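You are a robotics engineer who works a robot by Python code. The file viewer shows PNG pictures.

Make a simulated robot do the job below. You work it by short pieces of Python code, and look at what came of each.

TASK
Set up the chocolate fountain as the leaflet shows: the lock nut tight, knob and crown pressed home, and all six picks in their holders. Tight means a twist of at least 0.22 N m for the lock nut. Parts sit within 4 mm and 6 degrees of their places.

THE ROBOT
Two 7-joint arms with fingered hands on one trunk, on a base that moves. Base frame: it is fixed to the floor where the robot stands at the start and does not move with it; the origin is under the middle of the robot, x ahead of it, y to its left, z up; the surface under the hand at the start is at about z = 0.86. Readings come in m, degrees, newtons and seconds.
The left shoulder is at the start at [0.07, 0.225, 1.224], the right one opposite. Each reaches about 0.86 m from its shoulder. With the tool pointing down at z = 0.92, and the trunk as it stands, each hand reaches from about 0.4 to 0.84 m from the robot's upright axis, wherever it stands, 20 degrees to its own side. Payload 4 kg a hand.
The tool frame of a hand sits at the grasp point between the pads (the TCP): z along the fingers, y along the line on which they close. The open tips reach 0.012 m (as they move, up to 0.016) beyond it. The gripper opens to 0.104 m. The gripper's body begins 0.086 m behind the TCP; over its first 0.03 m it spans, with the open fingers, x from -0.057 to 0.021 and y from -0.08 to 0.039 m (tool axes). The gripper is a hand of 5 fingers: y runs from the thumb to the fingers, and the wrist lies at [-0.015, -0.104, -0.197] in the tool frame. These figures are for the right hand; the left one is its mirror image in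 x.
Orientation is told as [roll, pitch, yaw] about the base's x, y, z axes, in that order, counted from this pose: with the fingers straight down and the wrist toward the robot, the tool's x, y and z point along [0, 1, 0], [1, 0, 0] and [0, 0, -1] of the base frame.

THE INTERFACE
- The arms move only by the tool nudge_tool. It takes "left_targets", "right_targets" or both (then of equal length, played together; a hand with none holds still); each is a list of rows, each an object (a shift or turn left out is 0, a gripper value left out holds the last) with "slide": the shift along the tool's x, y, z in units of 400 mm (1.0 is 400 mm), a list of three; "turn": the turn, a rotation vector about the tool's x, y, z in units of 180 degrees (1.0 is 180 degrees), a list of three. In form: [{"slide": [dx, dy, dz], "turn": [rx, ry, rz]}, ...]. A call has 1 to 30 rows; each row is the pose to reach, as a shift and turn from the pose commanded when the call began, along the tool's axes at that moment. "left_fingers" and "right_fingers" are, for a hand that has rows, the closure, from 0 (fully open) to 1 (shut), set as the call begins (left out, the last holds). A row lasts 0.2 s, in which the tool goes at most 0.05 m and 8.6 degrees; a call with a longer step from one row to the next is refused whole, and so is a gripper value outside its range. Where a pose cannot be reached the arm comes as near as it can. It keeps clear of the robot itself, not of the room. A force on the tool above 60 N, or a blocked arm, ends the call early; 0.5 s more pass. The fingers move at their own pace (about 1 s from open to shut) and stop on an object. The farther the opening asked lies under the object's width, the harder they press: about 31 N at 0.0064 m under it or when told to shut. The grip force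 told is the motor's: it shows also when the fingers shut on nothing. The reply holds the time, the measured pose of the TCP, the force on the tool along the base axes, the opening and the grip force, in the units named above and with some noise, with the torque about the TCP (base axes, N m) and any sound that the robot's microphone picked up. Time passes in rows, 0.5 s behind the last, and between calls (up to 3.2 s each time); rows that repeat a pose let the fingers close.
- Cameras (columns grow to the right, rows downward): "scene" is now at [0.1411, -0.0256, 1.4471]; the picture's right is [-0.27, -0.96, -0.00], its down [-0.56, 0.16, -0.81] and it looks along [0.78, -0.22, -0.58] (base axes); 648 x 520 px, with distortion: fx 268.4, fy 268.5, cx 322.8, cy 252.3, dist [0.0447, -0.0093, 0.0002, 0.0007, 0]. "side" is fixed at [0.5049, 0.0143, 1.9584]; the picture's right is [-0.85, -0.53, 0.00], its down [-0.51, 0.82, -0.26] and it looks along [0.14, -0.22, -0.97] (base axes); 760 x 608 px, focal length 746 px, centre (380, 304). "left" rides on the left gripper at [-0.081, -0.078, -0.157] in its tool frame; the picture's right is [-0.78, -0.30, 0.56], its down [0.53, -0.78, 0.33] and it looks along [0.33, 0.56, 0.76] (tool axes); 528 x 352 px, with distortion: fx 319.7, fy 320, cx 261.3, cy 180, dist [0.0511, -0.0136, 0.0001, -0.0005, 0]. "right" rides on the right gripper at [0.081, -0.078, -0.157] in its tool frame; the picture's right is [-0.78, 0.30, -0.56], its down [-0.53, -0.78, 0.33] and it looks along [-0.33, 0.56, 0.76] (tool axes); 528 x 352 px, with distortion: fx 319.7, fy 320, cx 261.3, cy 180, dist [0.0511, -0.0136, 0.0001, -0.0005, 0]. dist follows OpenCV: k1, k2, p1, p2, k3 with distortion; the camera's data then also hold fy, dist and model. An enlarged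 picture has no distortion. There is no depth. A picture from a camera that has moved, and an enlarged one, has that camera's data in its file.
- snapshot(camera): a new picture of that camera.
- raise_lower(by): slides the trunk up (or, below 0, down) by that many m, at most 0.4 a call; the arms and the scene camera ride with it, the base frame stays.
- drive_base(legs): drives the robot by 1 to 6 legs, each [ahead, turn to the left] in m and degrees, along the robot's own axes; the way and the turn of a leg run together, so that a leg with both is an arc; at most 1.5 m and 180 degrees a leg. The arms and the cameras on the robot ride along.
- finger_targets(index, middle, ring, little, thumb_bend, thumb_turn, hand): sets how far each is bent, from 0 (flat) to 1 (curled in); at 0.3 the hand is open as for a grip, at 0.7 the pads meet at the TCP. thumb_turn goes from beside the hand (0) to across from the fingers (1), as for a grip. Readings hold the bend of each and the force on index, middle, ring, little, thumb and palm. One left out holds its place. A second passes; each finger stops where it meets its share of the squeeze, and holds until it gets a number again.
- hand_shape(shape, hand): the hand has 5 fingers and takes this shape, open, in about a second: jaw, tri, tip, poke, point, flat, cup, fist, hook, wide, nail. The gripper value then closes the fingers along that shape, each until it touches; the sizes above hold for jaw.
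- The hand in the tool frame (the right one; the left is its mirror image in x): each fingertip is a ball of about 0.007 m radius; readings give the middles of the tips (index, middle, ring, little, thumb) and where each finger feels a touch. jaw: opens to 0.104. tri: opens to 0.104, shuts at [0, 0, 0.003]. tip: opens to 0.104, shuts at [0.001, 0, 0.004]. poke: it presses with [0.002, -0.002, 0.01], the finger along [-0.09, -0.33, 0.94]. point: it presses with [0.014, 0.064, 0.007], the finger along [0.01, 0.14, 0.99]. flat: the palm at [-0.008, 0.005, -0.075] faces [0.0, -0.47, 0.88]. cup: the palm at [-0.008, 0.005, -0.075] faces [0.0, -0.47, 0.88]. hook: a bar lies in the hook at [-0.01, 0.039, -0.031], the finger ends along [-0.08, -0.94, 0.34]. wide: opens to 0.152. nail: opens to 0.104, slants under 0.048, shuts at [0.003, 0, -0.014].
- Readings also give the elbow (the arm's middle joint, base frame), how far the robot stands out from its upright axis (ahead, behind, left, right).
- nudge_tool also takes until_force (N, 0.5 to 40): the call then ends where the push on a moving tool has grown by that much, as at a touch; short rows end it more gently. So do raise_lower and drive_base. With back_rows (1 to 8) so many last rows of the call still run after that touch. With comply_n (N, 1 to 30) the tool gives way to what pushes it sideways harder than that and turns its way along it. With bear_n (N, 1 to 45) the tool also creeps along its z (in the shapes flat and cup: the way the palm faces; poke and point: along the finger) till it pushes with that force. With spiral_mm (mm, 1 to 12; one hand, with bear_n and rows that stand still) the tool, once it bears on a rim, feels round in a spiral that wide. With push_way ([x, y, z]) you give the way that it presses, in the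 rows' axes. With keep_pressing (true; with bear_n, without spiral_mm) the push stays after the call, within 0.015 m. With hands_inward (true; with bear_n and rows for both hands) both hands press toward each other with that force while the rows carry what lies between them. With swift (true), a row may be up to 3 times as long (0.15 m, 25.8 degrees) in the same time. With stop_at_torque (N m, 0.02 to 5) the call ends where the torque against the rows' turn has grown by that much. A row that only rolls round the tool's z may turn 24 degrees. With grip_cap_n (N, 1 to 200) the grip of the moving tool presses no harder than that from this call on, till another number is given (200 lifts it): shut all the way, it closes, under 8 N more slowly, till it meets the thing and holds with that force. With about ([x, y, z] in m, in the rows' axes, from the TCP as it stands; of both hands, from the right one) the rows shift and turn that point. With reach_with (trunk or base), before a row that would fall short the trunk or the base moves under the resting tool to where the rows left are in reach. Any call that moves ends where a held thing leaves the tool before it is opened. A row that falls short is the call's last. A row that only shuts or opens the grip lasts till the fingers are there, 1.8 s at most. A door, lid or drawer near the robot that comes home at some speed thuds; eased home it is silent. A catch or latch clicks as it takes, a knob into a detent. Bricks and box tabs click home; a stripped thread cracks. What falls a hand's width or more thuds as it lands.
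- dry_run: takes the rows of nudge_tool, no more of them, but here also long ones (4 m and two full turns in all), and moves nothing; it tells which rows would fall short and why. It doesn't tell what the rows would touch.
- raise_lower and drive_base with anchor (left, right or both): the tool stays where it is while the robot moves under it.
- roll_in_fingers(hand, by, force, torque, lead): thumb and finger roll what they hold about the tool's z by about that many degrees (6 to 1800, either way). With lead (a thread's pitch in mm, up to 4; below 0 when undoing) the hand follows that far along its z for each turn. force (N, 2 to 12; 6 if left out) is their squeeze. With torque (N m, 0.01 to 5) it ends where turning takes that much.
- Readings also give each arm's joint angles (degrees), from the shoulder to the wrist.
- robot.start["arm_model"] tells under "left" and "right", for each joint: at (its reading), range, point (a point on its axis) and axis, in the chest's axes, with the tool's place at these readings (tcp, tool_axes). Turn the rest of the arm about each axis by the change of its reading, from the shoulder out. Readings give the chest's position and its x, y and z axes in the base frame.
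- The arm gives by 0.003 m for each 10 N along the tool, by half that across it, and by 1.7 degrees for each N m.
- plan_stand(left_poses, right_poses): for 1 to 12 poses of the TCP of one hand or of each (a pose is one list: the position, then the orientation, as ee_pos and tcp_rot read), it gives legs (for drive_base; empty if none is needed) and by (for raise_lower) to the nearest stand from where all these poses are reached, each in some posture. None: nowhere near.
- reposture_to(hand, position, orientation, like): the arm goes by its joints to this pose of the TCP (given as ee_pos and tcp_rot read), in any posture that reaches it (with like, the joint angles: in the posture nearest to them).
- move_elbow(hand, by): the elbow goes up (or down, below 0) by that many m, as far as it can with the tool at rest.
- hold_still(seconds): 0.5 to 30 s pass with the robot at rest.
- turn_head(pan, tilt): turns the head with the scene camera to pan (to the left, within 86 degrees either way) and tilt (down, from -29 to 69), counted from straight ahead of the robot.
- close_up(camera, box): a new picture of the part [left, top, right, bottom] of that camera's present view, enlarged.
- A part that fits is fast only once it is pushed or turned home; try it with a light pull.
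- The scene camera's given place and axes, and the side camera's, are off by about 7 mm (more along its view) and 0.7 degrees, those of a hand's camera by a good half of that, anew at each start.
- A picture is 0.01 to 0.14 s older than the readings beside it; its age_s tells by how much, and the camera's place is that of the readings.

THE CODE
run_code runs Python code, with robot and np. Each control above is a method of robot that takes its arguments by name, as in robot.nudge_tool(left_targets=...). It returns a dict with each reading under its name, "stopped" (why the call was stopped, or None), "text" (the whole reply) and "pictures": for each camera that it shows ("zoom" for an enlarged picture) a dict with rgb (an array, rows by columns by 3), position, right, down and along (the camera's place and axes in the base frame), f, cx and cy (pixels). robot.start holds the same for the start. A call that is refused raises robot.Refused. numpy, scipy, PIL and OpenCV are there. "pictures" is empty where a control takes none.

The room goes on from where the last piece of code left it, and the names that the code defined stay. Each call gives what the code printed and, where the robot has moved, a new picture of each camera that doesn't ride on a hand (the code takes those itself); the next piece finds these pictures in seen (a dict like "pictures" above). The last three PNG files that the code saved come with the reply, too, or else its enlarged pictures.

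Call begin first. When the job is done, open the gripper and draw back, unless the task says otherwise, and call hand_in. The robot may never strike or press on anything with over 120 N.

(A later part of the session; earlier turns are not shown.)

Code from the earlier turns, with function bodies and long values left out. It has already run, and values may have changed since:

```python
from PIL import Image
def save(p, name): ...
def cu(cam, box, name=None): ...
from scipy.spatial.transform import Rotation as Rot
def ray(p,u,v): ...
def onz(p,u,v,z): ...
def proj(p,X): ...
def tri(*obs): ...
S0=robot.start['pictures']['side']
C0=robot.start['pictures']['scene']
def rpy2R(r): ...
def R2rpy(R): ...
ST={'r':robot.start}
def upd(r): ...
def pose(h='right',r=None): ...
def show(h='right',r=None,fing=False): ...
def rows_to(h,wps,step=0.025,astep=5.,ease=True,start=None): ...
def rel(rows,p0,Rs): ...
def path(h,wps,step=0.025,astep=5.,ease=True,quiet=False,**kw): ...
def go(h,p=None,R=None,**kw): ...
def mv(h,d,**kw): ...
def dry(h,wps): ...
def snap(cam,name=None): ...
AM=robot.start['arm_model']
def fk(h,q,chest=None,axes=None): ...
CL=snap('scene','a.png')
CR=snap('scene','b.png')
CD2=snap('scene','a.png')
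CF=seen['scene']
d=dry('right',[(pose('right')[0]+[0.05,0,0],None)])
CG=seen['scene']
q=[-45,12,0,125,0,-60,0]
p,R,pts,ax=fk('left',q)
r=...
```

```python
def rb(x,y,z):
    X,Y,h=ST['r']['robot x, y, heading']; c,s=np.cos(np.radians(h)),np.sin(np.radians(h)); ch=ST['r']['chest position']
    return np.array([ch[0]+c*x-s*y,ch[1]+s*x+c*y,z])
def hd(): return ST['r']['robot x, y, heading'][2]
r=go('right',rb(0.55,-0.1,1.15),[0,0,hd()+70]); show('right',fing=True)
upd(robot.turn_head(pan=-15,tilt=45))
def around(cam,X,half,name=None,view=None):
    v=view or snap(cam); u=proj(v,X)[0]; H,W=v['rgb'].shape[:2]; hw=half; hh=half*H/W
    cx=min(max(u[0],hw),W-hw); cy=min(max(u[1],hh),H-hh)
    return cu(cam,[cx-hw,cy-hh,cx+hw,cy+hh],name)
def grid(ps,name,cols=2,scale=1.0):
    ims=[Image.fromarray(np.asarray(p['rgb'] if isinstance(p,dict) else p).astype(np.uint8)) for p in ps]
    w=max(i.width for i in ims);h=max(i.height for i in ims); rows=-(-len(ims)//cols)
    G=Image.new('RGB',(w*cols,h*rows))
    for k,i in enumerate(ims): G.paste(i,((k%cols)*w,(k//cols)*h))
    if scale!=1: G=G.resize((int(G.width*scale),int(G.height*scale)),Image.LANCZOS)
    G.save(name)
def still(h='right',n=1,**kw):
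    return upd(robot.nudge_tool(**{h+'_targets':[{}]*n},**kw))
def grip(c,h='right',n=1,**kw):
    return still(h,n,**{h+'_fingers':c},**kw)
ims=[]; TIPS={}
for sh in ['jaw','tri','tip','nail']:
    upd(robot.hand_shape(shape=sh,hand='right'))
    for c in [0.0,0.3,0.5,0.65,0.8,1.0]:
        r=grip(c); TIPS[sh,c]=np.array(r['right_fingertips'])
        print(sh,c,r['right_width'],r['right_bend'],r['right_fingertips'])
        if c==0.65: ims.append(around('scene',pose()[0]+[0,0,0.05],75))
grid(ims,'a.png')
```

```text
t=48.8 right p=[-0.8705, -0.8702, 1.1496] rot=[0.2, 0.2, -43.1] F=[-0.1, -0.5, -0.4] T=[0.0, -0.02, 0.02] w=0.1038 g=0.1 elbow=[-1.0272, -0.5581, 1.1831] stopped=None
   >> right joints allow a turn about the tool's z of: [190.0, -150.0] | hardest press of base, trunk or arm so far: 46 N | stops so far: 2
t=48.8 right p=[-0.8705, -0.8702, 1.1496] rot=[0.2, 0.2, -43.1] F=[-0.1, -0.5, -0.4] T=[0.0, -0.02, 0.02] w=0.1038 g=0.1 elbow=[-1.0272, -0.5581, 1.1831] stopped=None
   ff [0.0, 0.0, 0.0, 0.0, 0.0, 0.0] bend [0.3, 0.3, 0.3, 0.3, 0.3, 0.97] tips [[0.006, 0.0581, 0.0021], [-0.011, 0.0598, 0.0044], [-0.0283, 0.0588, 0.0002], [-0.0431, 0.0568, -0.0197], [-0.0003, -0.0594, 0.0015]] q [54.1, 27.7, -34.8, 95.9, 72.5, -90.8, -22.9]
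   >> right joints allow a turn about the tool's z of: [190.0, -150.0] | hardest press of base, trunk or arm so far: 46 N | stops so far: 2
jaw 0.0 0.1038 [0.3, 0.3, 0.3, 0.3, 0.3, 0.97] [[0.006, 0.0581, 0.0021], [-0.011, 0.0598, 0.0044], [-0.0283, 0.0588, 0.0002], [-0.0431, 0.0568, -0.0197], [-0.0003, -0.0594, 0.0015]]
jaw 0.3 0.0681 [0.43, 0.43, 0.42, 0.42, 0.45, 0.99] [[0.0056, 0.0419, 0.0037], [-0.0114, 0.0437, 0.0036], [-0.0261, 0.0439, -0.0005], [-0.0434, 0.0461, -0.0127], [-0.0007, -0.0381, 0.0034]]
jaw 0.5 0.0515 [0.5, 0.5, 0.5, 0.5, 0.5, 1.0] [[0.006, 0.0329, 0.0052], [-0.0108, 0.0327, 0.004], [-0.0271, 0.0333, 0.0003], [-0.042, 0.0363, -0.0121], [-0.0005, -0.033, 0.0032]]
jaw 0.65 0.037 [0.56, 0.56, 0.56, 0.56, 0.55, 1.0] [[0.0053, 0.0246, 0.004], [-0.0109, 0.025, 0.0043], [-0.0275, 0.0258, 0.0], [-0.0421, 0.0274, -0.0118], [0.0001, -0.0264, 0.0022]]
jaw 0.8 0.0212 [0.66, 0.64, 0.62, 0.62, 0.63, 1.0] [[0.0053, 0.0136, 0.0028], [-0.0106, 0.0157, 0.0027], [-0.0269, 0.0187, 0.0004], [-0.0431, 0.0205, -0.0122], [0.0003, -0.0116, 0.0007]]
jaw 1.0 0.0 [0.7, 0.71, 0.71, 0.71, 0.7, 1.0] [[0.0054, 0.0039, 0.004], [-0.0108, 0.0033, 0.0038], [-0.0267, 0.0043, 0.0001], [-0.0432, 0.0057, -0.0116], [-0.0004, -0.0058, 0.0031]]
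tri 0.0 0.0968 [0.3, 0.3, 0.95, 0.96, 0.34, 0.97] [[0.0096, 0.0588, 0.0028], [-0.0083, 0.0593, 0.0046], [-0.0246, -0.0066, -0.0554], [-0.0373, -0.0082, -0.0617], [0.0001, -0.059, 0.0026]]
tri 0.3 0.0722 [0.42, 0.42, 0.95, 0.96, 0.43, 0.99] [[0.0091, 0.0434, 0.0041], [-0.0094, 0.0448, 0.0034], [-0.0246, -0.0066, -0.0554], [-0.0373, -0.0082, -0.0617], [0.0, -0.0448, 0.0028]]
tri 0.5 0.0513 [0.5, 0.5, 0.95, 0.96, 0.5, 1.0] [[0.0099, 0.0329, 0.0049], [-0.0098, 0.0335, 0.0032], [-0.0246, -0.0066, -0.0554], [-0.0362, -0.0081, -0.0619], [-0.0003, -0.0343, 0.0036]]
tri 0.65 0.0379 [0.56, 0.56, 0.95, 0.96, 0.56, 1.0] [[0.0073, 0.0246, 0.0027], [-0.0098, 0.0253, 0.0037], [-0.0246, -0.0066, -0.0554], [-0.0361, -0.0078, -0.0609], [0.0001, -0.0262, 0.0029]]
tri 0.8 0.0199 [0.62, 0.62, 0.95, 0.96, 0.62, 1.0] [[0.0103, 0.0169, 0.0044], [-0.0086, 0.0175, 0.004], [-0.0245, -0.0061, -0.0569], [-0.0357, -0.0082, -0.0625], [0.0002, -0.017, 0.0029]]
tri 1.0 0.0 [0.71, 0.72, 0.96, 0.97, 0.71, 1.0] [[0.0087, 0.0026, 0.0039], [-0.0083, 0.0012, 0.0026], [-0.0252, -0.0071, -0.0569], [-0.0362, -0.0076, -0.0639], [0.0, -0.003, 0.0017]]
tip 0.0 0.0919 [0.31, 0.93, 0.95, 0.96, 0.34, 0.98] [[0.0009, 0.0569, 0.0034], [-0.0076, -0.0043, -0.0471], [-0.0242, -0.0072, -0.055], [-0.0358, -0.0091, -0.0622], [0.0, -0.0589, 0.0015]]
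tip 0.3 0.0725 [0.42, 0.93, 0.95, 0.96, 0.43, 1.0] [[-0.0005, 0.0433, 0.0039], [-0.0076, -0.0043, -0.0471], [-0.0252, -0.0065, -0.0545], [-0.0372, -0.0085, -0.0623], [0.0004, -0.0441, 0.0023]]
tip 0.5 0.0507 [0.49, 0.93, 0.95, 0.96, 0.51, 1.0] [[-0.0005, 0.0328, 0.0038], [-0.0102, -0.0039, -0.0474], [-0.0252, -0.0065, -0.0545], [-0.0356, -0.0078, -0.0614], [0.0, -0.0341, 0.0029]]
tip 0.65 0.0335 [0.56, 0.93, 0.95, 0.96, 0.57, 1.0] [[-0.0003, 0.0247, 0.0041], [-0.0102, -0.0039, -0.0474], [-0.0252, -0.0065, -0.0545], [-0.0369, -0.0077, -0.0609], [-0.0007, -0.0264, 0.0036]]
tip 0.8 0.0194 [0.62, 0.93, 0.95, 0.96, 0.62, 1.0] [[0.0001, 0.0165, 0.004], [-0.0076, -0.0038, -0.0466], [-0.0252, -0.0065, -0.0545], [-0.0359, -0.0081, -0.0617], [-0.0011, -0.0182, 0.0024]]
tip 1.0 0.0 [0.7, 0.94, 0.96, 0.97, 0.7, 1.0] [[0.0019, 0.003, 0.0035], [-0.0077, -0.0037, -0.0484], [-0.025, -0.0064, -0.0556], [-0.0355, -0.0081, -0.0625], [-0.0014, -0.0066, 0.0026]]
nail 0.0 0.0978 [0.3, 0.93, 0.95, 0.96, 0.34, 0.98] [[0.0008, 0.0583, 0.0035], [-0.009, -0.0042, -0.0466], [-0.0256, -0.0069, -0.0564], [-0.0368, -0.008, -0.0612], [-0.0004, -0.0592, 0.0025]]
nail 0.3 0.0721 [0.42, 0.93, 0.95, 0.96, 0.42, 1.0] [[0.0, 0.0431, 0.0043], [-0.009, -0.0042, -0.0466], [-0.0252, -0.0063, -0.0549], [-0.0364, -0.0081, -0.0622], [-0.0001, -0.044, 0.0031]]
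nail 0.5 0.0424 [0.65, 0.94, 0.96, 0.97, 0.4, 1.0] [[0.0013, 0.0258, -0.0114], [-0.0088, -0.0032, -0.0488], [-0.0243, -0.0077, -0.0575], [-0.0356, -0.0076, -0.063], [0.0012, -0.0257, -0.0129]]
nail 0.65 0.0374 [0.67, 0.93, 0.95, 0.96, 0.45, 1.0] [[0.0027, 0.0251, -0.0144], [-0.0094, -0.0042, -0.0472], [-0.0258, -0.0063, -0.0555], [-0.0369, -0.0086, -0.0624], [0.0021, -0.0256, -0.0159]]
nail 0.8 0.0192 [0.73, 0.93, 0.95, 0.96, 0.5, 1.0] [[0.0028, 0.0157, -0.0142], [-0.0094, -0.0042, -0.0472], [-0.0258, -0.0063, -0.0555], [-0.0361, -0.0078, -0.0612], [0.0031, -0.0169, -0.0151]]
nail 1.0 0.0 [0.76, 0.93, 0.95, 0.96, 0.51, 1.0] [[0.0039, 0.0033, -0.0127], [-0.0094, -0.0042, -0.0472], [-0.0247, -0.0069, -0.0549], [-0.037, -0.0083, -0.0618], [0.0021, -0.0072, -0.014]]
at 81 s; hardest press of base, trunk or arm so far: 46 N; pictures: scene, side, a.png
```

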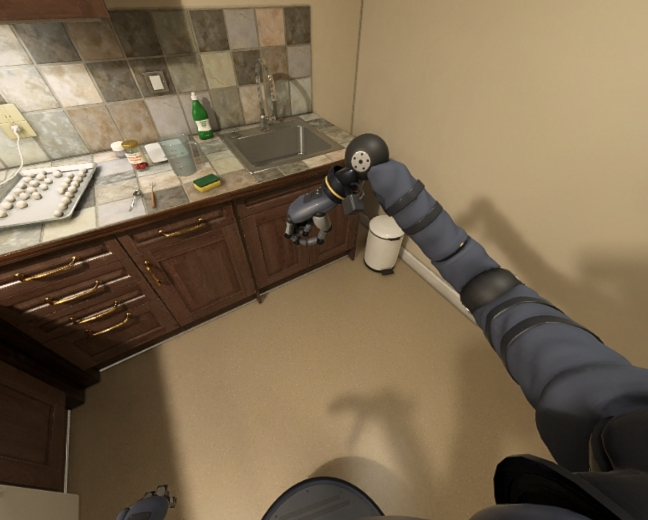

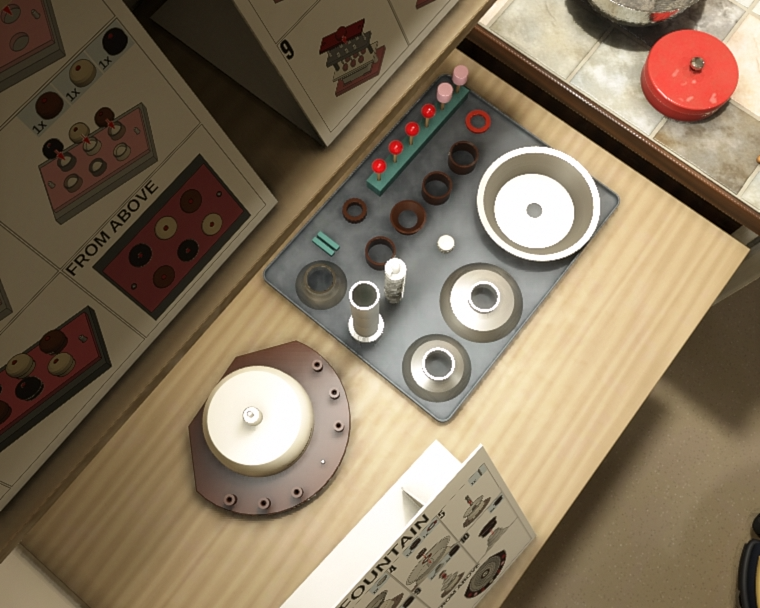

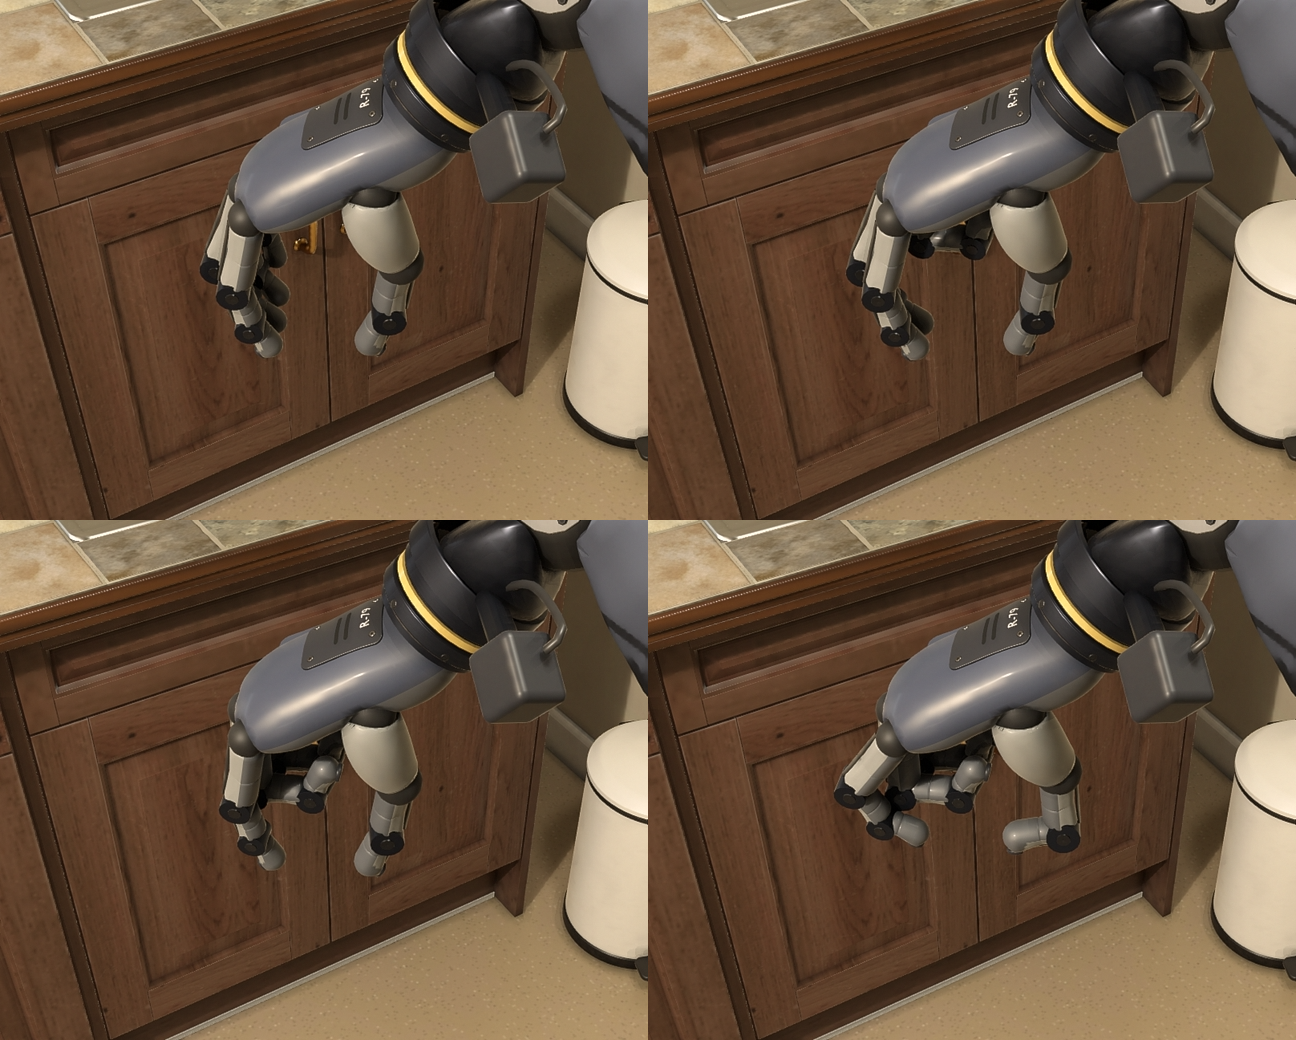

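```python
print('rear wall',[onz(seen['scene'],*uv,0) for uv in [(400,265),(600,440)]])
FC=np.array([0.712,0.007])
LEAF=[np.array([0.2965,-0.0676,0.858]),np.array([0.383,0.345,0.858]),np.array([0.531,0.311,1.12]),np.array([0.4445,-0.1013,1.12])]
def d_leaf(X):
    o=LEAF[0];u=LEAF[1]-o;v=LEAF[3]-o
    a=np.clip((X-o)@u/(u@u),0,1);b=np.clip((X-o)@v/(v@v),0,1)
    return np.linalg.norm(X-(o+a[:,None]*u+b[:,None]*v),axis=1)-0.004
def d_shelf(X):
    dx=np.maximum(0.680+0.115*X[:,1]-X[:,0],0); dz=np.maximum(1.395-X[:,2],0)
    d1=np.hypot(dx,dz); d2=np.hypot(np.maximum(0.705+0.15*X[:,1]-X[:,0],0),np.maximum(1.38-X[:,2],0))
    return np.minimum(d1,d2)
def d_counter(X):
    dx=np.maximum(0.2835+0.1125*X[:,1]-X[:,0],0); d1=np.hypot(dx,np.maximum(X[:,2]-0.862,0))
    d2=np.sqrt(np.maximum(0.11-X[:,0],0)**2+np.maximum(X[:,1]+0.60+0.15*(X[:,0]-0.12),0)**2+np.maximum(X[:,2]-0.90,0)**2)
    return np.minimum(d1,d2)
def d_cyl(X,c,r,top):
    return np.hypot(np.maximum(np.hypot(X[:,0]-c[0],X[:,1]-c[1])-r,0),np.maximum(X[:,2]-top,0))
OBS={'tube':([0.6576,-0.1927],0.02,1.055),'auger':([0.6497,-0.2551],0.015,1.02),'housing':(FC,0.072,0.932),'bowl':([0.5374,-0.4953],0.092,0.905),'pan':([0.53,-0.92],0.2,1.0)}
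HS=np.array([[-0.015,-0.104,-0.197,0.05],[-0.015,-0.068,-0.149,0.042],[0.0,-0.03,-0.105,0.025],[-0.034,-0.03,-0.105,0.025],[0.004,0.015,-0.08,0.02],[-0.02,0.015,-0.08,0.02],[-0.042,0.012,-0.08,0.018],[0.0,-0.043,-0.07,0.022],[0.086,-0.086,-0.168,0.03],[0.045,-0.08,-0.16,0.015],[-0.025,0.02,-0.04,0.012],[-0.042,0.015,-0.045,0.012]])
HN=['wrist','ring','palm1','palm2','kn1','kn2','kn3','thumbbase','camera','bracket','ringf','littlef']
def spheres(p,R,el=None,sh=None):
    X=p+HS[:,:3]@R.T; r=HS[:,3]; names=list(HN)
    if el is not None:
        w=X[0]; s=np.linspace(0,1,9)[:,None]
        X=np.vstack([X,el+(w-el)*s,sh+(el-sh)*s]); r=np.r_[r,np.linspace(0.065,0.05,9),np.full(9,0.065)]; names+=['fore']*9+['upper']*9
    return X,r,names
def clear(p,R,el=None,sh=None,thr=0.06):
    X,r,names=spheres(p,R,el,sh); out={}
    for n,d in [('leaf',d_leaf(X)),('shelf',d_shelf(X)),('counter',d_counter(X))]+[(k,d_cyl(X,*v)) for k,v in OBS.items()]:
        d=d-r; i=np.argmin(d)
        if d[i]<thr: out[n]=(round(float(d[i]),3),names[i])
    return out
def clear_now(thr=0.06):
    _,_,pts,_=fk('right',ST['r']['right_joint angles']); p,R=pose(); return clear(p,R,pts[3],pts[1],thr)
def swivel(sh,el,w):
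    n=(w-sh)/np.linalg.norm(w-sh); d=np.array([0,0,-1.]);d=d-n*(n@d);d/=np.linalg.norm(d); rt=np.cross(d,n)
    if rt@np.cross(n,[0,0,1])<0: rt=-rt
    e=el-sh; return np.degrees(np.arctan2(e@rt,e@d))
STAND=(-0.025,-0.17,35.)
def virt():
    A=np.array(ST['r']['chest axes']); h=np.degrees(np.arctan2(A[0][1],A[0][0])); ch=np.array(ST['r']['chest position'])
    Q=Rot.from_euler('z',h-STAND[2],degrees=True).as_matrix(); t=np.array([ch[0],ch[1],0])-Q@np.array([STAND[0],STAND[1],0]); return Q,t
LOG=[]
def rehearse(name,p,o):
    Q,t=virt(); r=go('right',Q@np.array(p)+t,Q@rpy2R(o),step=0.035,astep=6,quiet=True)
    q=r['right_joint angles']; _,_,pts,_=fk('right',q); pts=(pts-t)@Q; pp,RR=pose(); pp=Q.T@(pp-t); RR=Q.T@RR
    LOG.append(q)
    print(name,'err',round(np.linalg.norm(pp-p),4),'q',q,'el',pts[3].round(3),'sw',round(swivel(pts[1],pts[3],pts[5])),'chz',r['chest position'][2],clear(pp,RR,pts[3],pts[1]), 'REACH' if 'reach' in r['text'] else '')
upd(robot.hand_shape(shape='tri',hand='right'))
rehearse('above knob',[0.626,-0.37,1.05],[0,0,30])
rehearse('knob pick',[0.626,-0.37,0.872],[0,0,30])
rehearse('up',[0.60,-0.30,1.10],[0,0,60])
rehearse('over pin',[0.604,0.007,1.08],[0,0,75])
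rehearse('pin',[0.604,0.007,0.89],[0,0,75])
rehearse('up',[0.65,0.007,1.0],[0,0,70])
rehearse('nut',[0.712,0.007,0.945],[0,0,60])
rehearse('nut',[0.712,0.007,0.945],[0,0,30])
rehearse('side',[0.712,0.007,1.06],[90,0,0])
rehearse('side hi',[0.712,0.007,1.24],[90,0,0])
rehearse('tube pick',[0.6576,-0.1927,0.99],[90,0,0])
rehearse('45 pick',[0.684,-0.437,0.885],[45,0,-20])
rehearse('45 hi',[0.712,0.007,1.16],[45,0,10])
rehearse('45 lo',[0.712,0.007,0.99],[45,0,10])
```

```text
rear wall [array([-1.9802, -1.2678,  0.    ]), array([-1.8512,  0.0326,  0.    ])]
above knob err 0.0034 q [-22.6, 54.1, 35.7, 106.7, 60.6, -68.7, -0.7] el [ 0.273 -0.571  1.168] sw 59 chz 1.3443 {} 
knob pick err 0.002 q [-17.5, 43.1, 18.1, 89.1, 52.4, -48.1, -11.4] el [ 0.249 -0.532  1.113] sw 60 chz 1.3449 {'counter': (0.04, 'ringf'), 'bowl': (0.023, 'thumbbase')} 
up err 0.0023 q [-15.7, 64.4, 28.8, 108.0, 81.7, -72.6, -20.4] el [ 0.318 -0.572  1.211] sw 64 chz 1.3448 {} 
over pin err 0.0032 q [46.4, 36.0, -32.4, 89.0, 60.0, -76.9, -12.3] el [ 0.442 -0.345  1.168] sw 48 chz 1.3445 {} 
pin err 0.0008 q [34.6, 29.5, -35.3, 70.1, 57.6, -54.8, -27.9] el [ 0.396 -0.336  1.113] sw 48 chz 1.3446 {'leaf': (0.034, 'camera'), 'counter': (0.057, 'ringf'), 'tube': (0.046, 'fore'), 'housing': (-0.008, 'littlef')} 
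up err 0.0044 q [44.0, 32.5, -32.5, 73.9, 57.1, -66.0, -19.1] el [ 0.427 -0.333  1.153] sw 47 chz 1.3453 {} 
nut err 0.004 q [48.7, 25.2, -32.5, 51.2, 53.6, -55.0, -23.0] el [ 0.432 -0.284  1.158] sw 43 chz 1.3453 {'tube': (0.051, 'fore'), 'housing': (0.042, 'ringf')} 
nut err 0.0022 q [43.9, 23.6, -32.2, 61.5, 24.9, -58.7, 21.9] el [ 0.415 -0.286  1.136] sw 41 chz 1.3453 {'leaf': (0.046, 'fore'), 'housing': (0.039, 'ringf')} 
side err 0.0031 q [21.3, 14.1, 8.6, 69.0, 95.2, -31.0, 5.0] el [ 0.319 -0.305  1.055] sw 12 chz 1.3453 {'tube': (-0.021, 'wrist'), 'auger': (0.017, 'wrist')} 
side hi err 0.0035 q [28.1, 22.9, 3.4, 90.3, 59.5, -36.1, 57.7] el [ 0.367 -0.328  1.087] sw 19 chz 1.3453 {'shelf': (0.048, 'camera')} 
tube pick err 0.0017 q [1.3, 18.5, 29.7, 71.2, 112.2, -51.9, -10.5] el [ 0.247 -0.394  1.036] sw 21 chz 1.3453 {'tube': (0.013, 'ringf'), 'auger': (-0.007, 'kn3'), 'bowl': (0.021, 'wrist')} 
45 pick err 0.0022 q [-16.6, 37.6, 30.6, 69.6, 84.0, -31.6, 6.2] el [ 0.235 -0.518  1.095] sw 54 chz 1.3442 {'counter': (0.011, 'littlef'), 'bowl': (0.003, 'palm2')} 
45 hi err 0.0024 q [42.1, 32.4, -12.5, 84.1, 46.8, -65.4, 49.7] el [ 0.426 -0.34   1.15 ] sw 32 chz 1.3447 {'shelf': (0.033, 'camera')} 
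45 lo err 0.0008 q [30.1, 27.2, -13.0, 70.3, 50.0, -43.7, 35.1] el [ 0.381 -0.34   1.099] sw 33 chz 1.3444 {'tube': (0.016, 'wrist'), 'housing': (0.048, 'littlef')}
at 124 s; hardest press of base, trunk or arm so far: 46 N; pictures: scene, side
```

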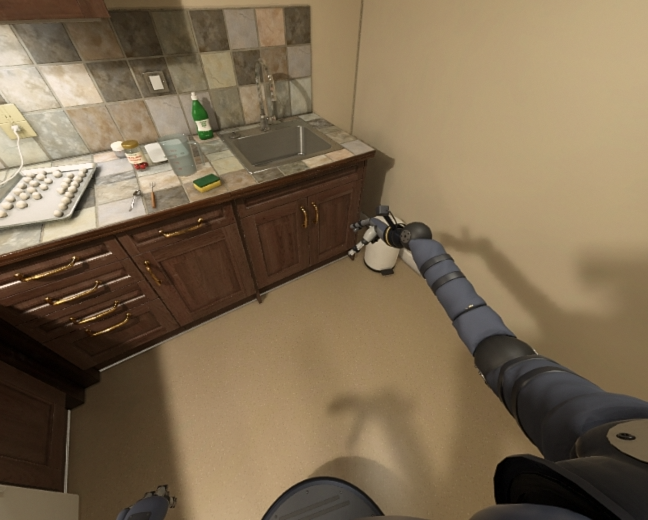

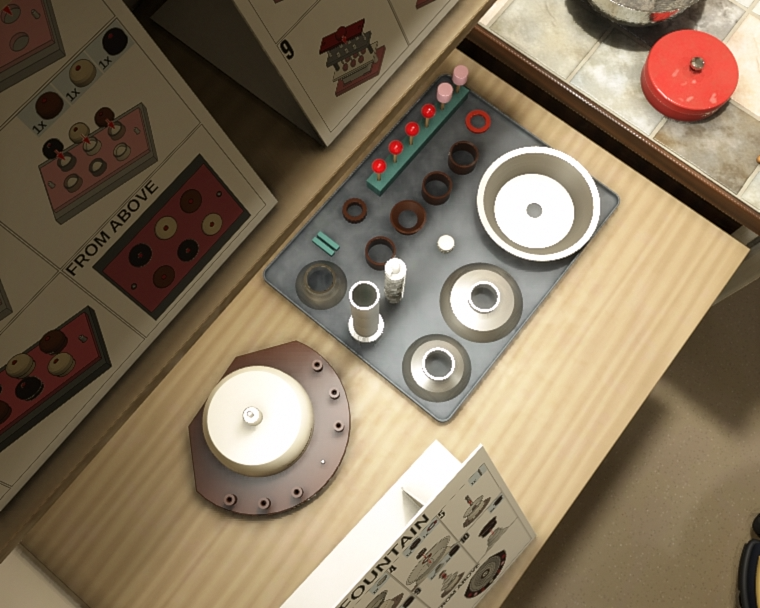

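```python
r=go('right',rb(0.42,-0.12,1.22),[-25,0,hd()+80]); 
upd(robot.turn_head(pan=-20,tilt=45))
ims=[]
def toolview(name=None):
    p,R=pose(); return around('scene',p+R@[0,-0.01,-0.05],90,name)
grip(0.7); ims.append(toolview())
r=upd(robot.hand_shape(shape='wide',hand='right')); print(r['right_bend'],r['right_fingertips']); ims.append(toolview())
r=upd(robot.finger_targets(index=0.1,middle=0.1,ring=0.1,little=0.1,thumb_bend=0.0,thumb_turn=1.0,hand='right')); print(r['right_bend'],r['right_fingertips']); ims.append(toolview())
r=upd(robot.finger_targets(index=0.,middle=0.,ring=0.,little=0.,hand='right')); print(r['right_bend'],r['right_fingertips'])
r=upd(robot.hand_shape(shape='jaw',hand='right')); r=grip(0.97); ims.append(toolview())
grid(ims,'a.png')
# bowl size
for nm,z,pts in [('rim',0.903,[(478,203),(600,203),(539,147),(539,262)]),('floor',0.866,[(495,211),(574,211)])]:
    print(nm,[onz(S0,*uv,z) for uv in pts])
```

```text
t=133.4 right p=[-0.8361, -0.7447, 1.2192] rot=[-25.1, 0.4, -33.2] F=[0.4, -0.6, -0.1] T=[-0.04, 0.0, -0.02] w=0.0976 g=0.0 elbow=[-1.0883, -0.4807, 1.2213] stopped=None
   >> right joints allow a turn about the tool's z of: [20.0, -200.0] | hardest press of base, trunk or arm so far: 46 N | stops so far: 2
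[0.15, 0.18, 0.16, 0.13, 0.0, 1.0] [[0.0062, 0.0816, -0.0138], [-0.0112, 0.0802, -0.0113], [-0.0286, 0.0795, -0.0143], [-0.0463, 0.0687, -0.0279], [-0.0005, -0.0818, -0.0134]]
[0.09, 0.12, 0.1, 0.1, 0.02, 0.96] [[0.0094, 0.0851, -0.0128], [-0.011, 0.0893, -0.0057], [-0.0304, 0.0861, -0.013], [-0.0504, 0.0715, -0.0308], [0.0018, -0.0789, -0.0081]]
[0.0, 0.0, 0.0, 0.0, 0.03, 0.96] [[0.0118, 0.097, -0.0263], [-0.0111, 0.1063, -0.0188], [-0.0328, 0.098, -0.0238], [-0.0523, 0.0756, -0.0366], [0.002, -0.0787, -0.0066]]
rim [array([ 0.6149, -0.4401,  0.903 ]), array([ 0.4579, -0.5389,  0.903 ]), array([ 0.5818, -0.5713,  0.903 ]), array([ 0.4906, -0.4069,  0.903 ])]
floor [array([ 0.5894, -0.4586,  0.866 ]), array([ 0.4845, -0.5246,  0.866 ])]
at 146 s; hardest press of base, trunk or arm so far: 46 N; pictures: scene, side, a.png
```

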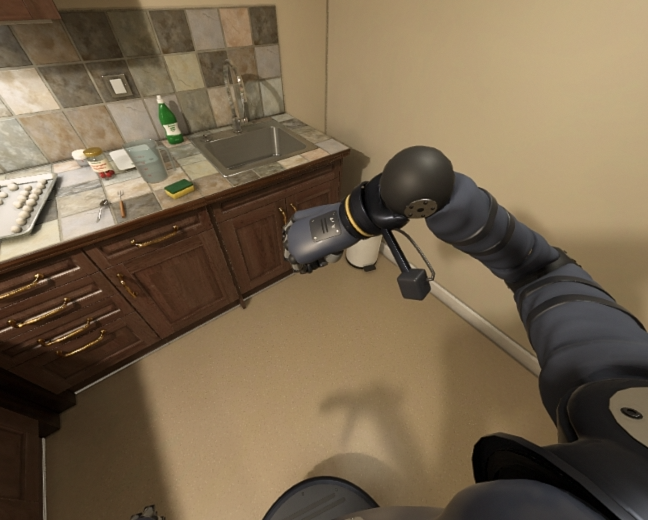

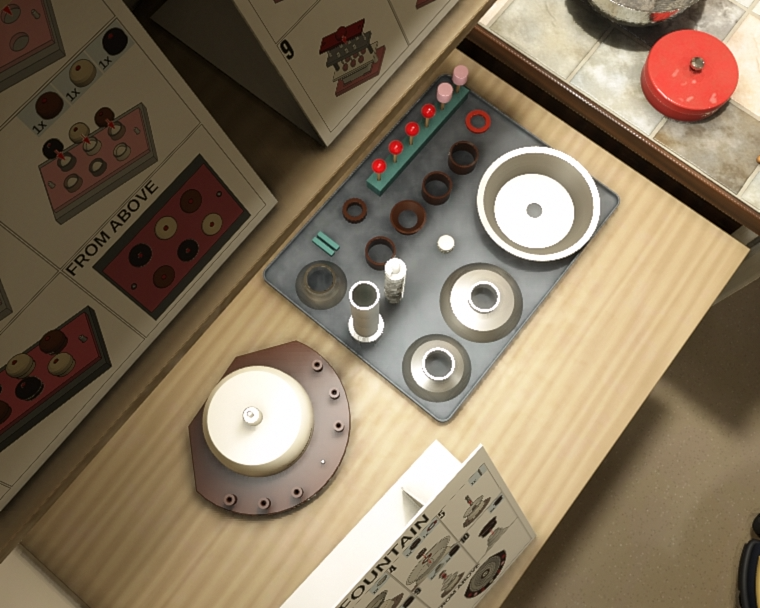

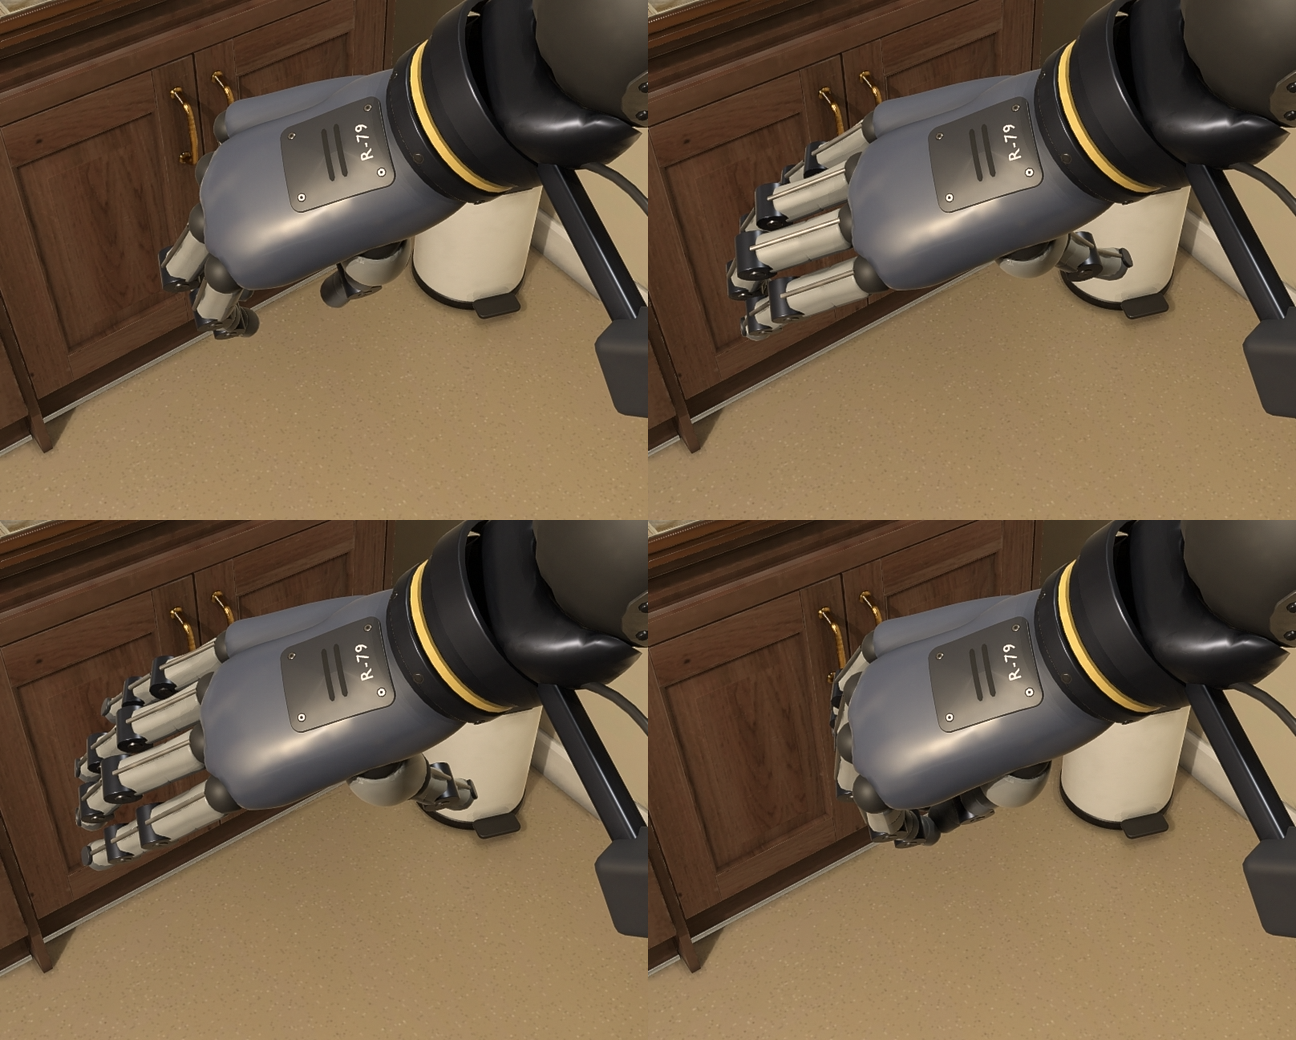

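```python
upd(robot.hand_shape(shape='tri',hand='right')); grip(0.6)
r=go('right',rb(0.42,-0.38,1.17),[0,0,hd()]); 
def base():
    A=np.array(ST['r']['chest axes']); ch=ST['r']['chest position']; return np.array([ch[0],ch[1],np.degrees(np.arctan2(A[0][1],A[0][0]))])
b=base(); want=np.degrees(np.arctan2(STAND[1]-b[1],STAND[0]-b[0])); print(b,want)
upd(robot.turn_head(pan=-20,tilt=40))
r=upd(robot.drive_base(legs=[[0,float(want-b[2])]])); print(base(),r['stopped'])
b=base(); want=np.degrees(np.arctan2(STAND[1]-b[1],STAND[0]-b[0]))
r=upd(robot.drive_base(legs=[[0,float(want-b[2])],[0.48,0]])); print(base(),r['stopped']); show()
```

```text
t=153.4 right p=[-1.0773, -0.6382, 1.1675] rot=[0.5, 0.3, -113.0] F=[-0.6, 0.2, -0.3] T=[0.01, -0.06, -0.01] w=0.0411 g=0.0 elbow=[-1.0796, -0.2386, 1.4448] stopped=None
   >> right joints allow a turn about the tool's z of: [50.0, -210.0] | hardest press of base, trunk or arm so far: 46 N | stops so far: 2
[  -0.5626   -0.4037 -112.9857] 23.495058200575112
[-0.5629 -0.4035 24.9172] None
[-0.1214 -0.2103 24.048 ] None
t=164.1 right p=[0.4154, -0.3891, 1.1676] rot=[0.4, 0.2, 23.9] F=[0.6, -0.7, 0.5] T=[0.0, -0.02, 0.0] w=0.0411 g=0.1 elbow=[0.1397, -0.6861, 1.4392] stopped=None
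   >> hardest press of base, trunk or arm so far: 46 N | stops so far: 2
at 164 s; hardest press of base, trunk or arm so far: 46 N; pictures: scene, side
```

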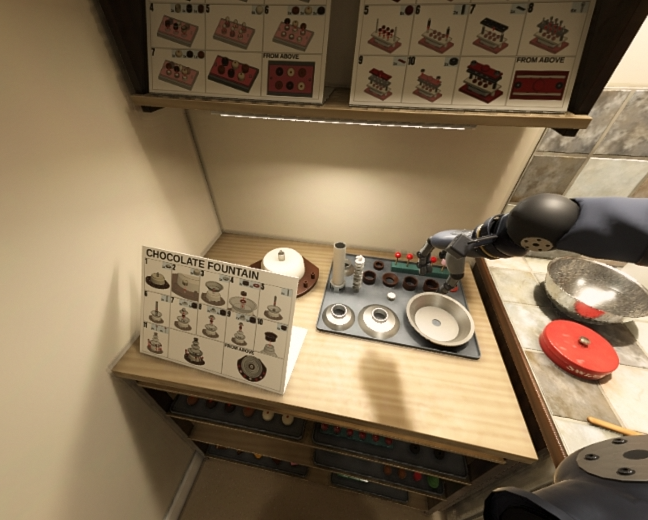

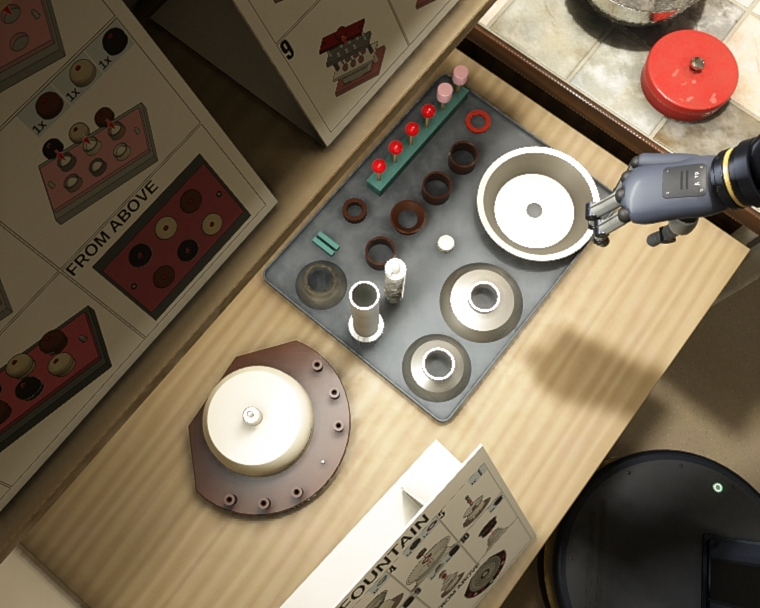

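```python
r=upd(robot.drive_base(legs=[[0.1,0]])); print(base(),r['stopped'])
r=upd(robot.drive_base(legs=[[0,float(35-base()[2])]])); print(base(),r['stopped']); show(fing=True)
upd(robot.turn_head(pan=-35,tilt=42))
print(clear_now(0.15))
```

```text
[-0.0288 -0.1696 24.066 ] None
[-0.0327 -0.1713 34.9376] None
t=166.9 right p=[0.5304, -0.2452, 1.1681] rot=[0.4, 0.1, 35.0] F=[0.4, 0.5, -0.4] T=[0.01, -0.01, -0.01] w=0.0411 g=0.1 elbow=[0.3188, -0.5835, 1.4413] stopped=None
   ff [0.0, 0.1, 0.0, 0.0, 0.0, 0.1] bend [0.54, 0.54, 0.95, 0.96, 0.55, 1.0] tips [[0.009, 0.0286, 0.0036], [-0.0089, 0.0277, 0.0048], [-0.0246, -0.0072, -0.0564], [-0.0366, -0.0083, -0.0614], [-0.0001, -0.0285, 0.0028]] q [22.2, 109.0, -28.0, 131.4, 74.4, -45.6, 45.6]
   >> hardest press of base, trunk or arm so far: 46 N | stops so far: 2
{'shelf': (0.138, 'ring')}
at 168 s; hardest press of base, trunk or arm so far: 46 N; pictures: scene, side
```

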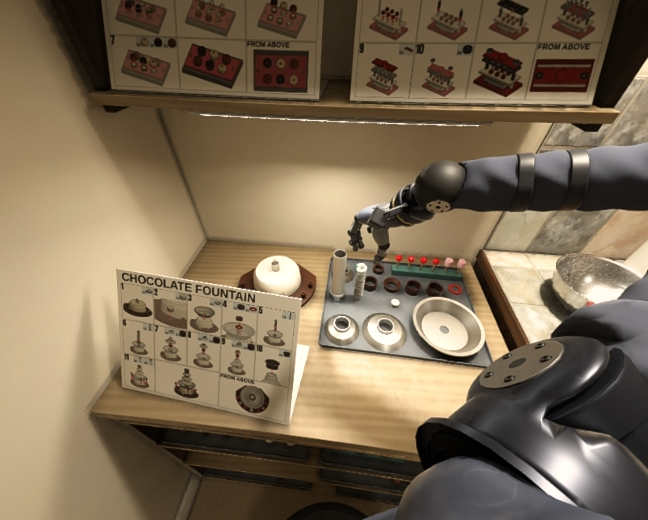

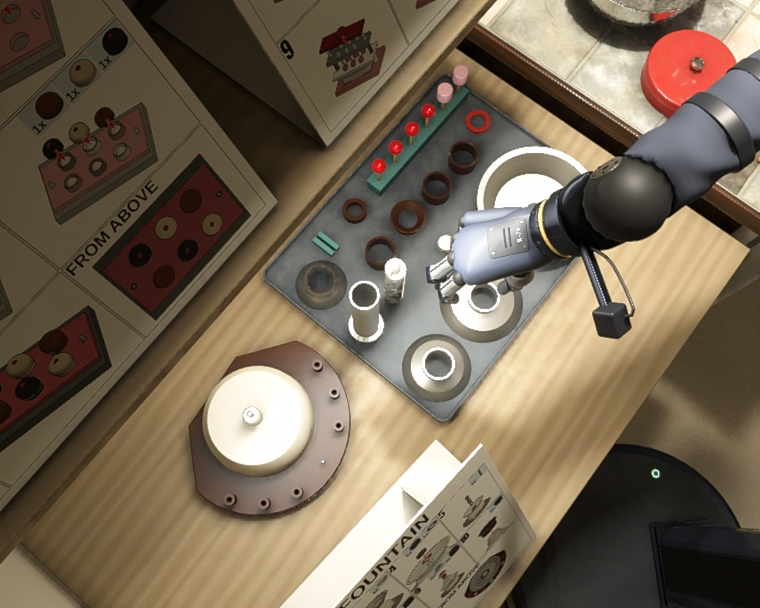

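```python
r=upd(robot.move_elbow(hand='right',by=-0.2)); show(fing=True)
r=go('right',[0.62,-0.36,1.10],[0,0,20]); print(clear_now(0.1))
for i in range(5):
    r=robot.snapshot(camera='right'); p=r['pictures']['right']; print(p['position'],p['right'],p['along'],r.get('right_ee_pos'),r.get('right_tcp_rot'),r.get('time'))
for i in range(3):
    r=robot.snapshot(camera='scene'); q=r['pictures']['scene']; print(q['position'],q['right'],q['along'])
for i in range(4):
    r=upd(robot.hold_still(seconds=0.5)); print(r['right_ee_pos'],r['right_tcp_rot'],r['right_wrist_force'],r['right_ft_torque'])
save(p,'a.png')
```

```text
t=171.6 right p=[0.5305, -0.2449, 1.1679] rot=[0.3, 0.1, 34.8] F=[0.3, -0.6, 0.1] T=[0.02, 0.01, 0.02] w=0.0411 g=0.1 elbow=[0.3279, -0.593, 1.2955] stopped=None
   ff [0.0, 0.1, 0.0, 0.0, 0.0, 0.1] bend [0.54, 0.54, 0.95, 0.96, 0.55, 1.0] tips [[0.009, 0.0286, 0.0036], [-0.0089, 0.0277, 0.0048], [-0.0246, -0.0072, -0.0564], [-0.0366, -0.0083, -0.0614], [-0.0001, -0.0285, 0.0028]] q [146.7, 101.3, -136.6, 131.4, 68.6, -72.6, 35.2]
   >> right hand out of reach, approached as far as the arm can: row 1 | hardest press of base, trunk or arm so far: 46 N | stops so far: 2
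t=174.0 right p=[0.6188, -0.3601, 1.101] rot=[0.1, 0.1, 20.2] F=[-0.5, -0.7, 0.3] T=[-0.01, -0.02, 0.01] w=0.0411 g=0.0 elbow=[0.291, -0.6095, 1.288] stopped=None
   >> right joints allow a turn about the tool's z of: [150.0, -190.0] | hardest press of base, trunk or arm so far: 46 N | stops so far: 2
{'shelf': (0.092, 'wrist')}
[ 0.5167 -0.3098  1.2578] [ 0.5472 -0.6278  0.5536] [ 0.635  -0.1195 -0.7632] None None None
[ 0.5167 -0.3098  1.2578] [ 0.5472 -0.6278  0.5536] [ 0.635  -0.1195 -0.7632] None None None
[ 0.5167 -0.3098  1.2578] [ 0.5472 -0.6278  0.5536] [ 0.635  -0.1195 -0.7632] None None None
[ 0.5167 -0.3098  1.2578] [ 0.5472 -0.6278  0.5536] [ 0.635  -0.1195 -0.7632] None None None
[ 0.5167 -0.3098  1.2578] [ 0.5472 -0.6278  0.5536] [ 0.635  -0.1195 -0.7632] None None None
[ 0.0991 -0.142   1.556 ] [-0.0023 -1.      0.    ] [ 0.7439 -0.0017 -0.6683]
[ 0.0991 -0.142   1.556 ] [-0.0023 -1.      0.    ] [ 0.7439 -0.0017 -0.6683]
[ 0.0991 -0.142   1.556 ] [-0.0023 -1.      0.    ] [ 0.7439 -0.0017 -0.6683]
[0.6188, -0.36, 1.1009] [0.1, 0.1, 20.2] [0.0, 0.2, 0.4] [-0.01, -0.01, 0.01]
[0.6189, -0.36, 1.1009] [0.1, 0.1, 20.2] [-0.2, 0.1, 0.7] [0.04, -0.01, -0.03]
[0.6189, -0.36, 1.1009] [0.1, 0.1, 20.2] [0.1, -0.1, 0.0] [0.02, 0.01, 0.03]
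[0.6189, -0.36, 1.1009] [0.1, 0.1, 20.2] [0.3, 0.6, 0.3] [-0.01, -0.02, 0.02]
at 176 s; hardest press of base, trunk or arm so far: 46 N; pictures: scene, side, a.png
```

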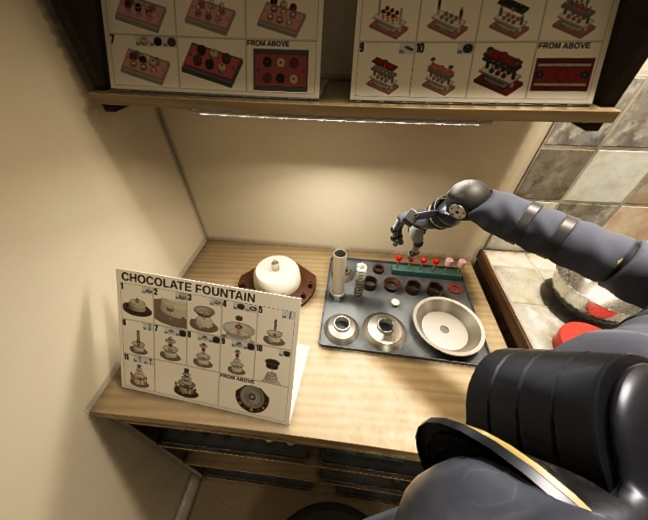

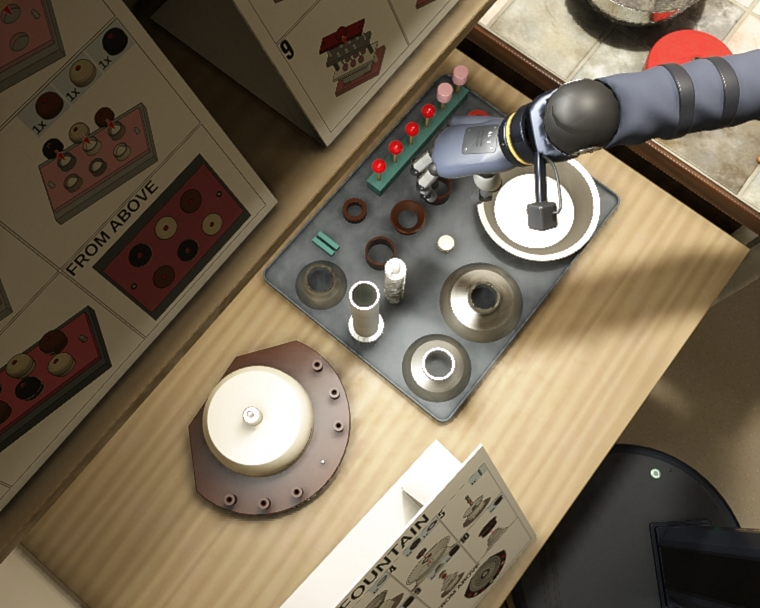

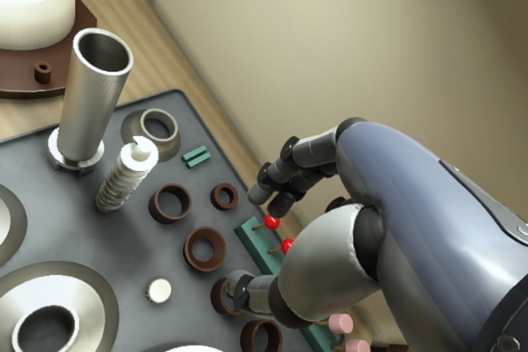

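```python
from scipy.optimize import least_squares
RNG=np.array(AM['right']['range'])
def ik(p,R,q0,sw=None,h='right'):
    def f(q):
        pp,RR,pts,_=fk(h,q); e=np.r_[(pp-p)*10,Rot.from_matrix(RR@R.T).as_rotvec()*2]
        return np.r_[e,(q-np.array(q0))*1e-5,0 if sw is None else (swivel(pts[1],pts[3],pts[5])-sw)*1e-3]
    s=least_squares(f,np.clip(q0,RNG[:,0]+1,RNG[:,1]-1),bounds=(RNG[:,0],RNG[:,1])); return s.x,np.linalg.norm(s.fun[:6])
r=go('right',[0.54,-0.40,1.12],[0,0,20]); q0=np.array(r['right_joint angles']); print(q0)
p,R=pose(); q1,e=ik(p,R,[-20,60,30,110,70,-70,0],sw=65); print(q1,e)
worst=0
for s in np.linspace(0,1,11):
    pp,RR,pts,_=fk('right',q0+(q1-q0)*s); print(pp,clear(pp,RR,pts[3],pts[1],0.1))
```

```text
t=177.5 right p=[0.5408, -0.3992, 1.119] rot=[0.1, -0.3, 19.7] F=[0.5, 0.3, -0.3] T=[-0.01, 0.0, -0.01] w=0.0411 g=0.0 elbow=[0.2031, -0.629, 1.2455] stopped=None
   >> right joints allow a turn about the tool's z of: [130.0, -200.0] | hardest press of base, trunk or arm so far: 46 N | stops so far: 2
[ 122.7  124.3 -113.3  126.9   65.5  -69.    20.9]
[-47.4212  52.8087  62.1339 126.9236  63.3673 -74.9914  17.8042] 1.826756306410913e-07
[ 0.5411 -0.3991  1.1203] {}
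[ 0.5615 -0.4175  1.1693] {}
[ 0.5808 -0.3942  1.2071] {'shelf': (0.078, 'kn3')}
[ 0.5923 -0.3448  1.2246] {'shelf': (0.063, 'kn3')}
[ 0.5922 -0.2879  1.2235] {'shelf': (0.07, 'kn3')}
[ 0.5829 -0.2399  1.211 ] {'shelf': (0.088, 'kn3')}
[ 0.5712 -0.2122  1.1936] {}
[ 0.5635 -0.2121  1.1736] {}
[ 0.5603 -0.2435  1.1514] {}
[ 0.5557 -0.3074  1.1298] {}
[ 0.5408 -0.3992  1.119 ] {}
at 177 s; hardest press of base, trunk or arm so far: 46 N; pictures: scene, side
```

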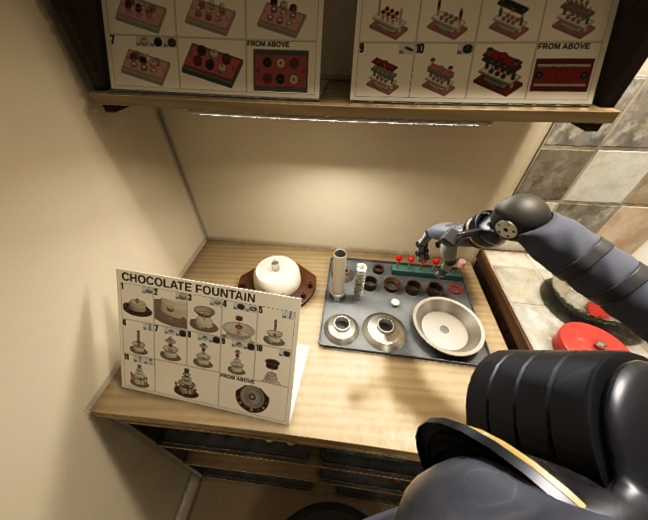

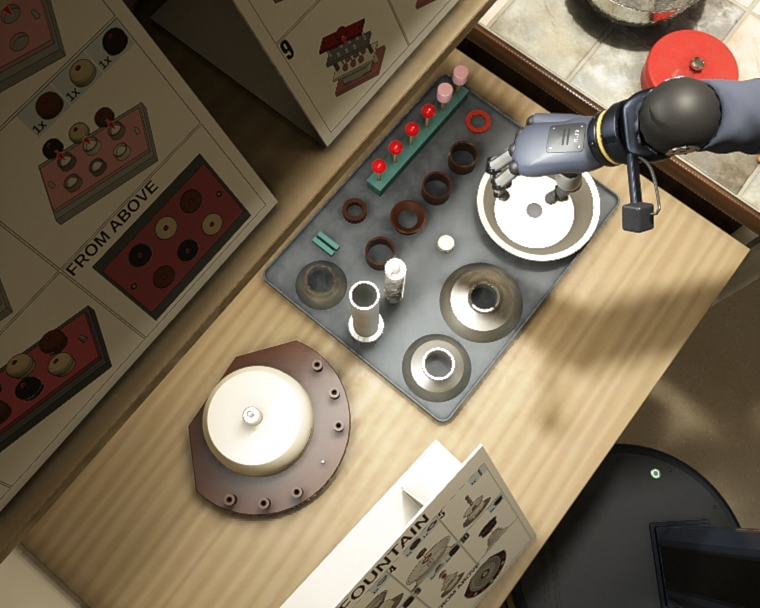

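```python
r=go('right',[0.615,-0.36,1.10],[0,0,20]); q0=np.array(r['right_joint angles']); print(q0)
p,R=pose(); q1,e=ik(p,R,[-20,60,30,110,70,-70,0],sw=72); print(q1,e)
ok=True
for s in np.linspace(0,1,11):
    pp,RR,pts,_=fk('right',q0+(q1-q0)*s); c=clear(pp,RR,pts[3],pts[1],0.07); print(pp,c)
    if any(v[0]<0.04 for v in c.values()): ok=False
print(ok)
```

```text
t=179.0 right p=[0.6124, -0.3595, 1.1007] rot=[-0.2, 0.2, 20.2] F=[-0.8, -0.2, 0.2] T=[-0.02, -0.01, -0.02] w=0.0411 g=0.1 elbow=[0.2879, -0.6124, 1.2859] stopped=None
   >> right joints allow a turn about the tool's z of: [150.0, -190.0] | hardest press of base, trunk or arm so far: 46 N | stops so far: 2
[ 126.6  107.8 -126.6  114.4   63.   -60.1   28.7]
[-35.9175  66.4566  42.7537 114.4153  59.8707 -67.633   23.8155] 1.7294047595753654e-07
[ 0.6127 -0.3593  1.1019] {}
[ 0.6271 -0.3705  1.1334] {}
[ 0.6387 -0.3578  1.1578] {'shelf': (0.065, 'wrist')}
[ 0.6454 -0.3291  1.1709] {'shelf': (0.061, 'wrist')}
[ 0.6458 -0.2943  1.1726] {'shelf': (0.062, 'wrist')}
[ 0.6409 -0.263   1.1656] {'shelf': (0.066, 'wrist')}
[ 0.6336 -0.243   1.1533] {}
[ 0.6269 -0.2401  1.1384] {}
[ 0.6222 -0.2581  1.1226] {}
[ 0.6184 -0.2983  1.1085] {}
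[ 0.6124 -0.3595  1.1007] {}
True
at 179 s; hardest press of base, trunk or arm so far: 46 N; pictures: scene, side
```

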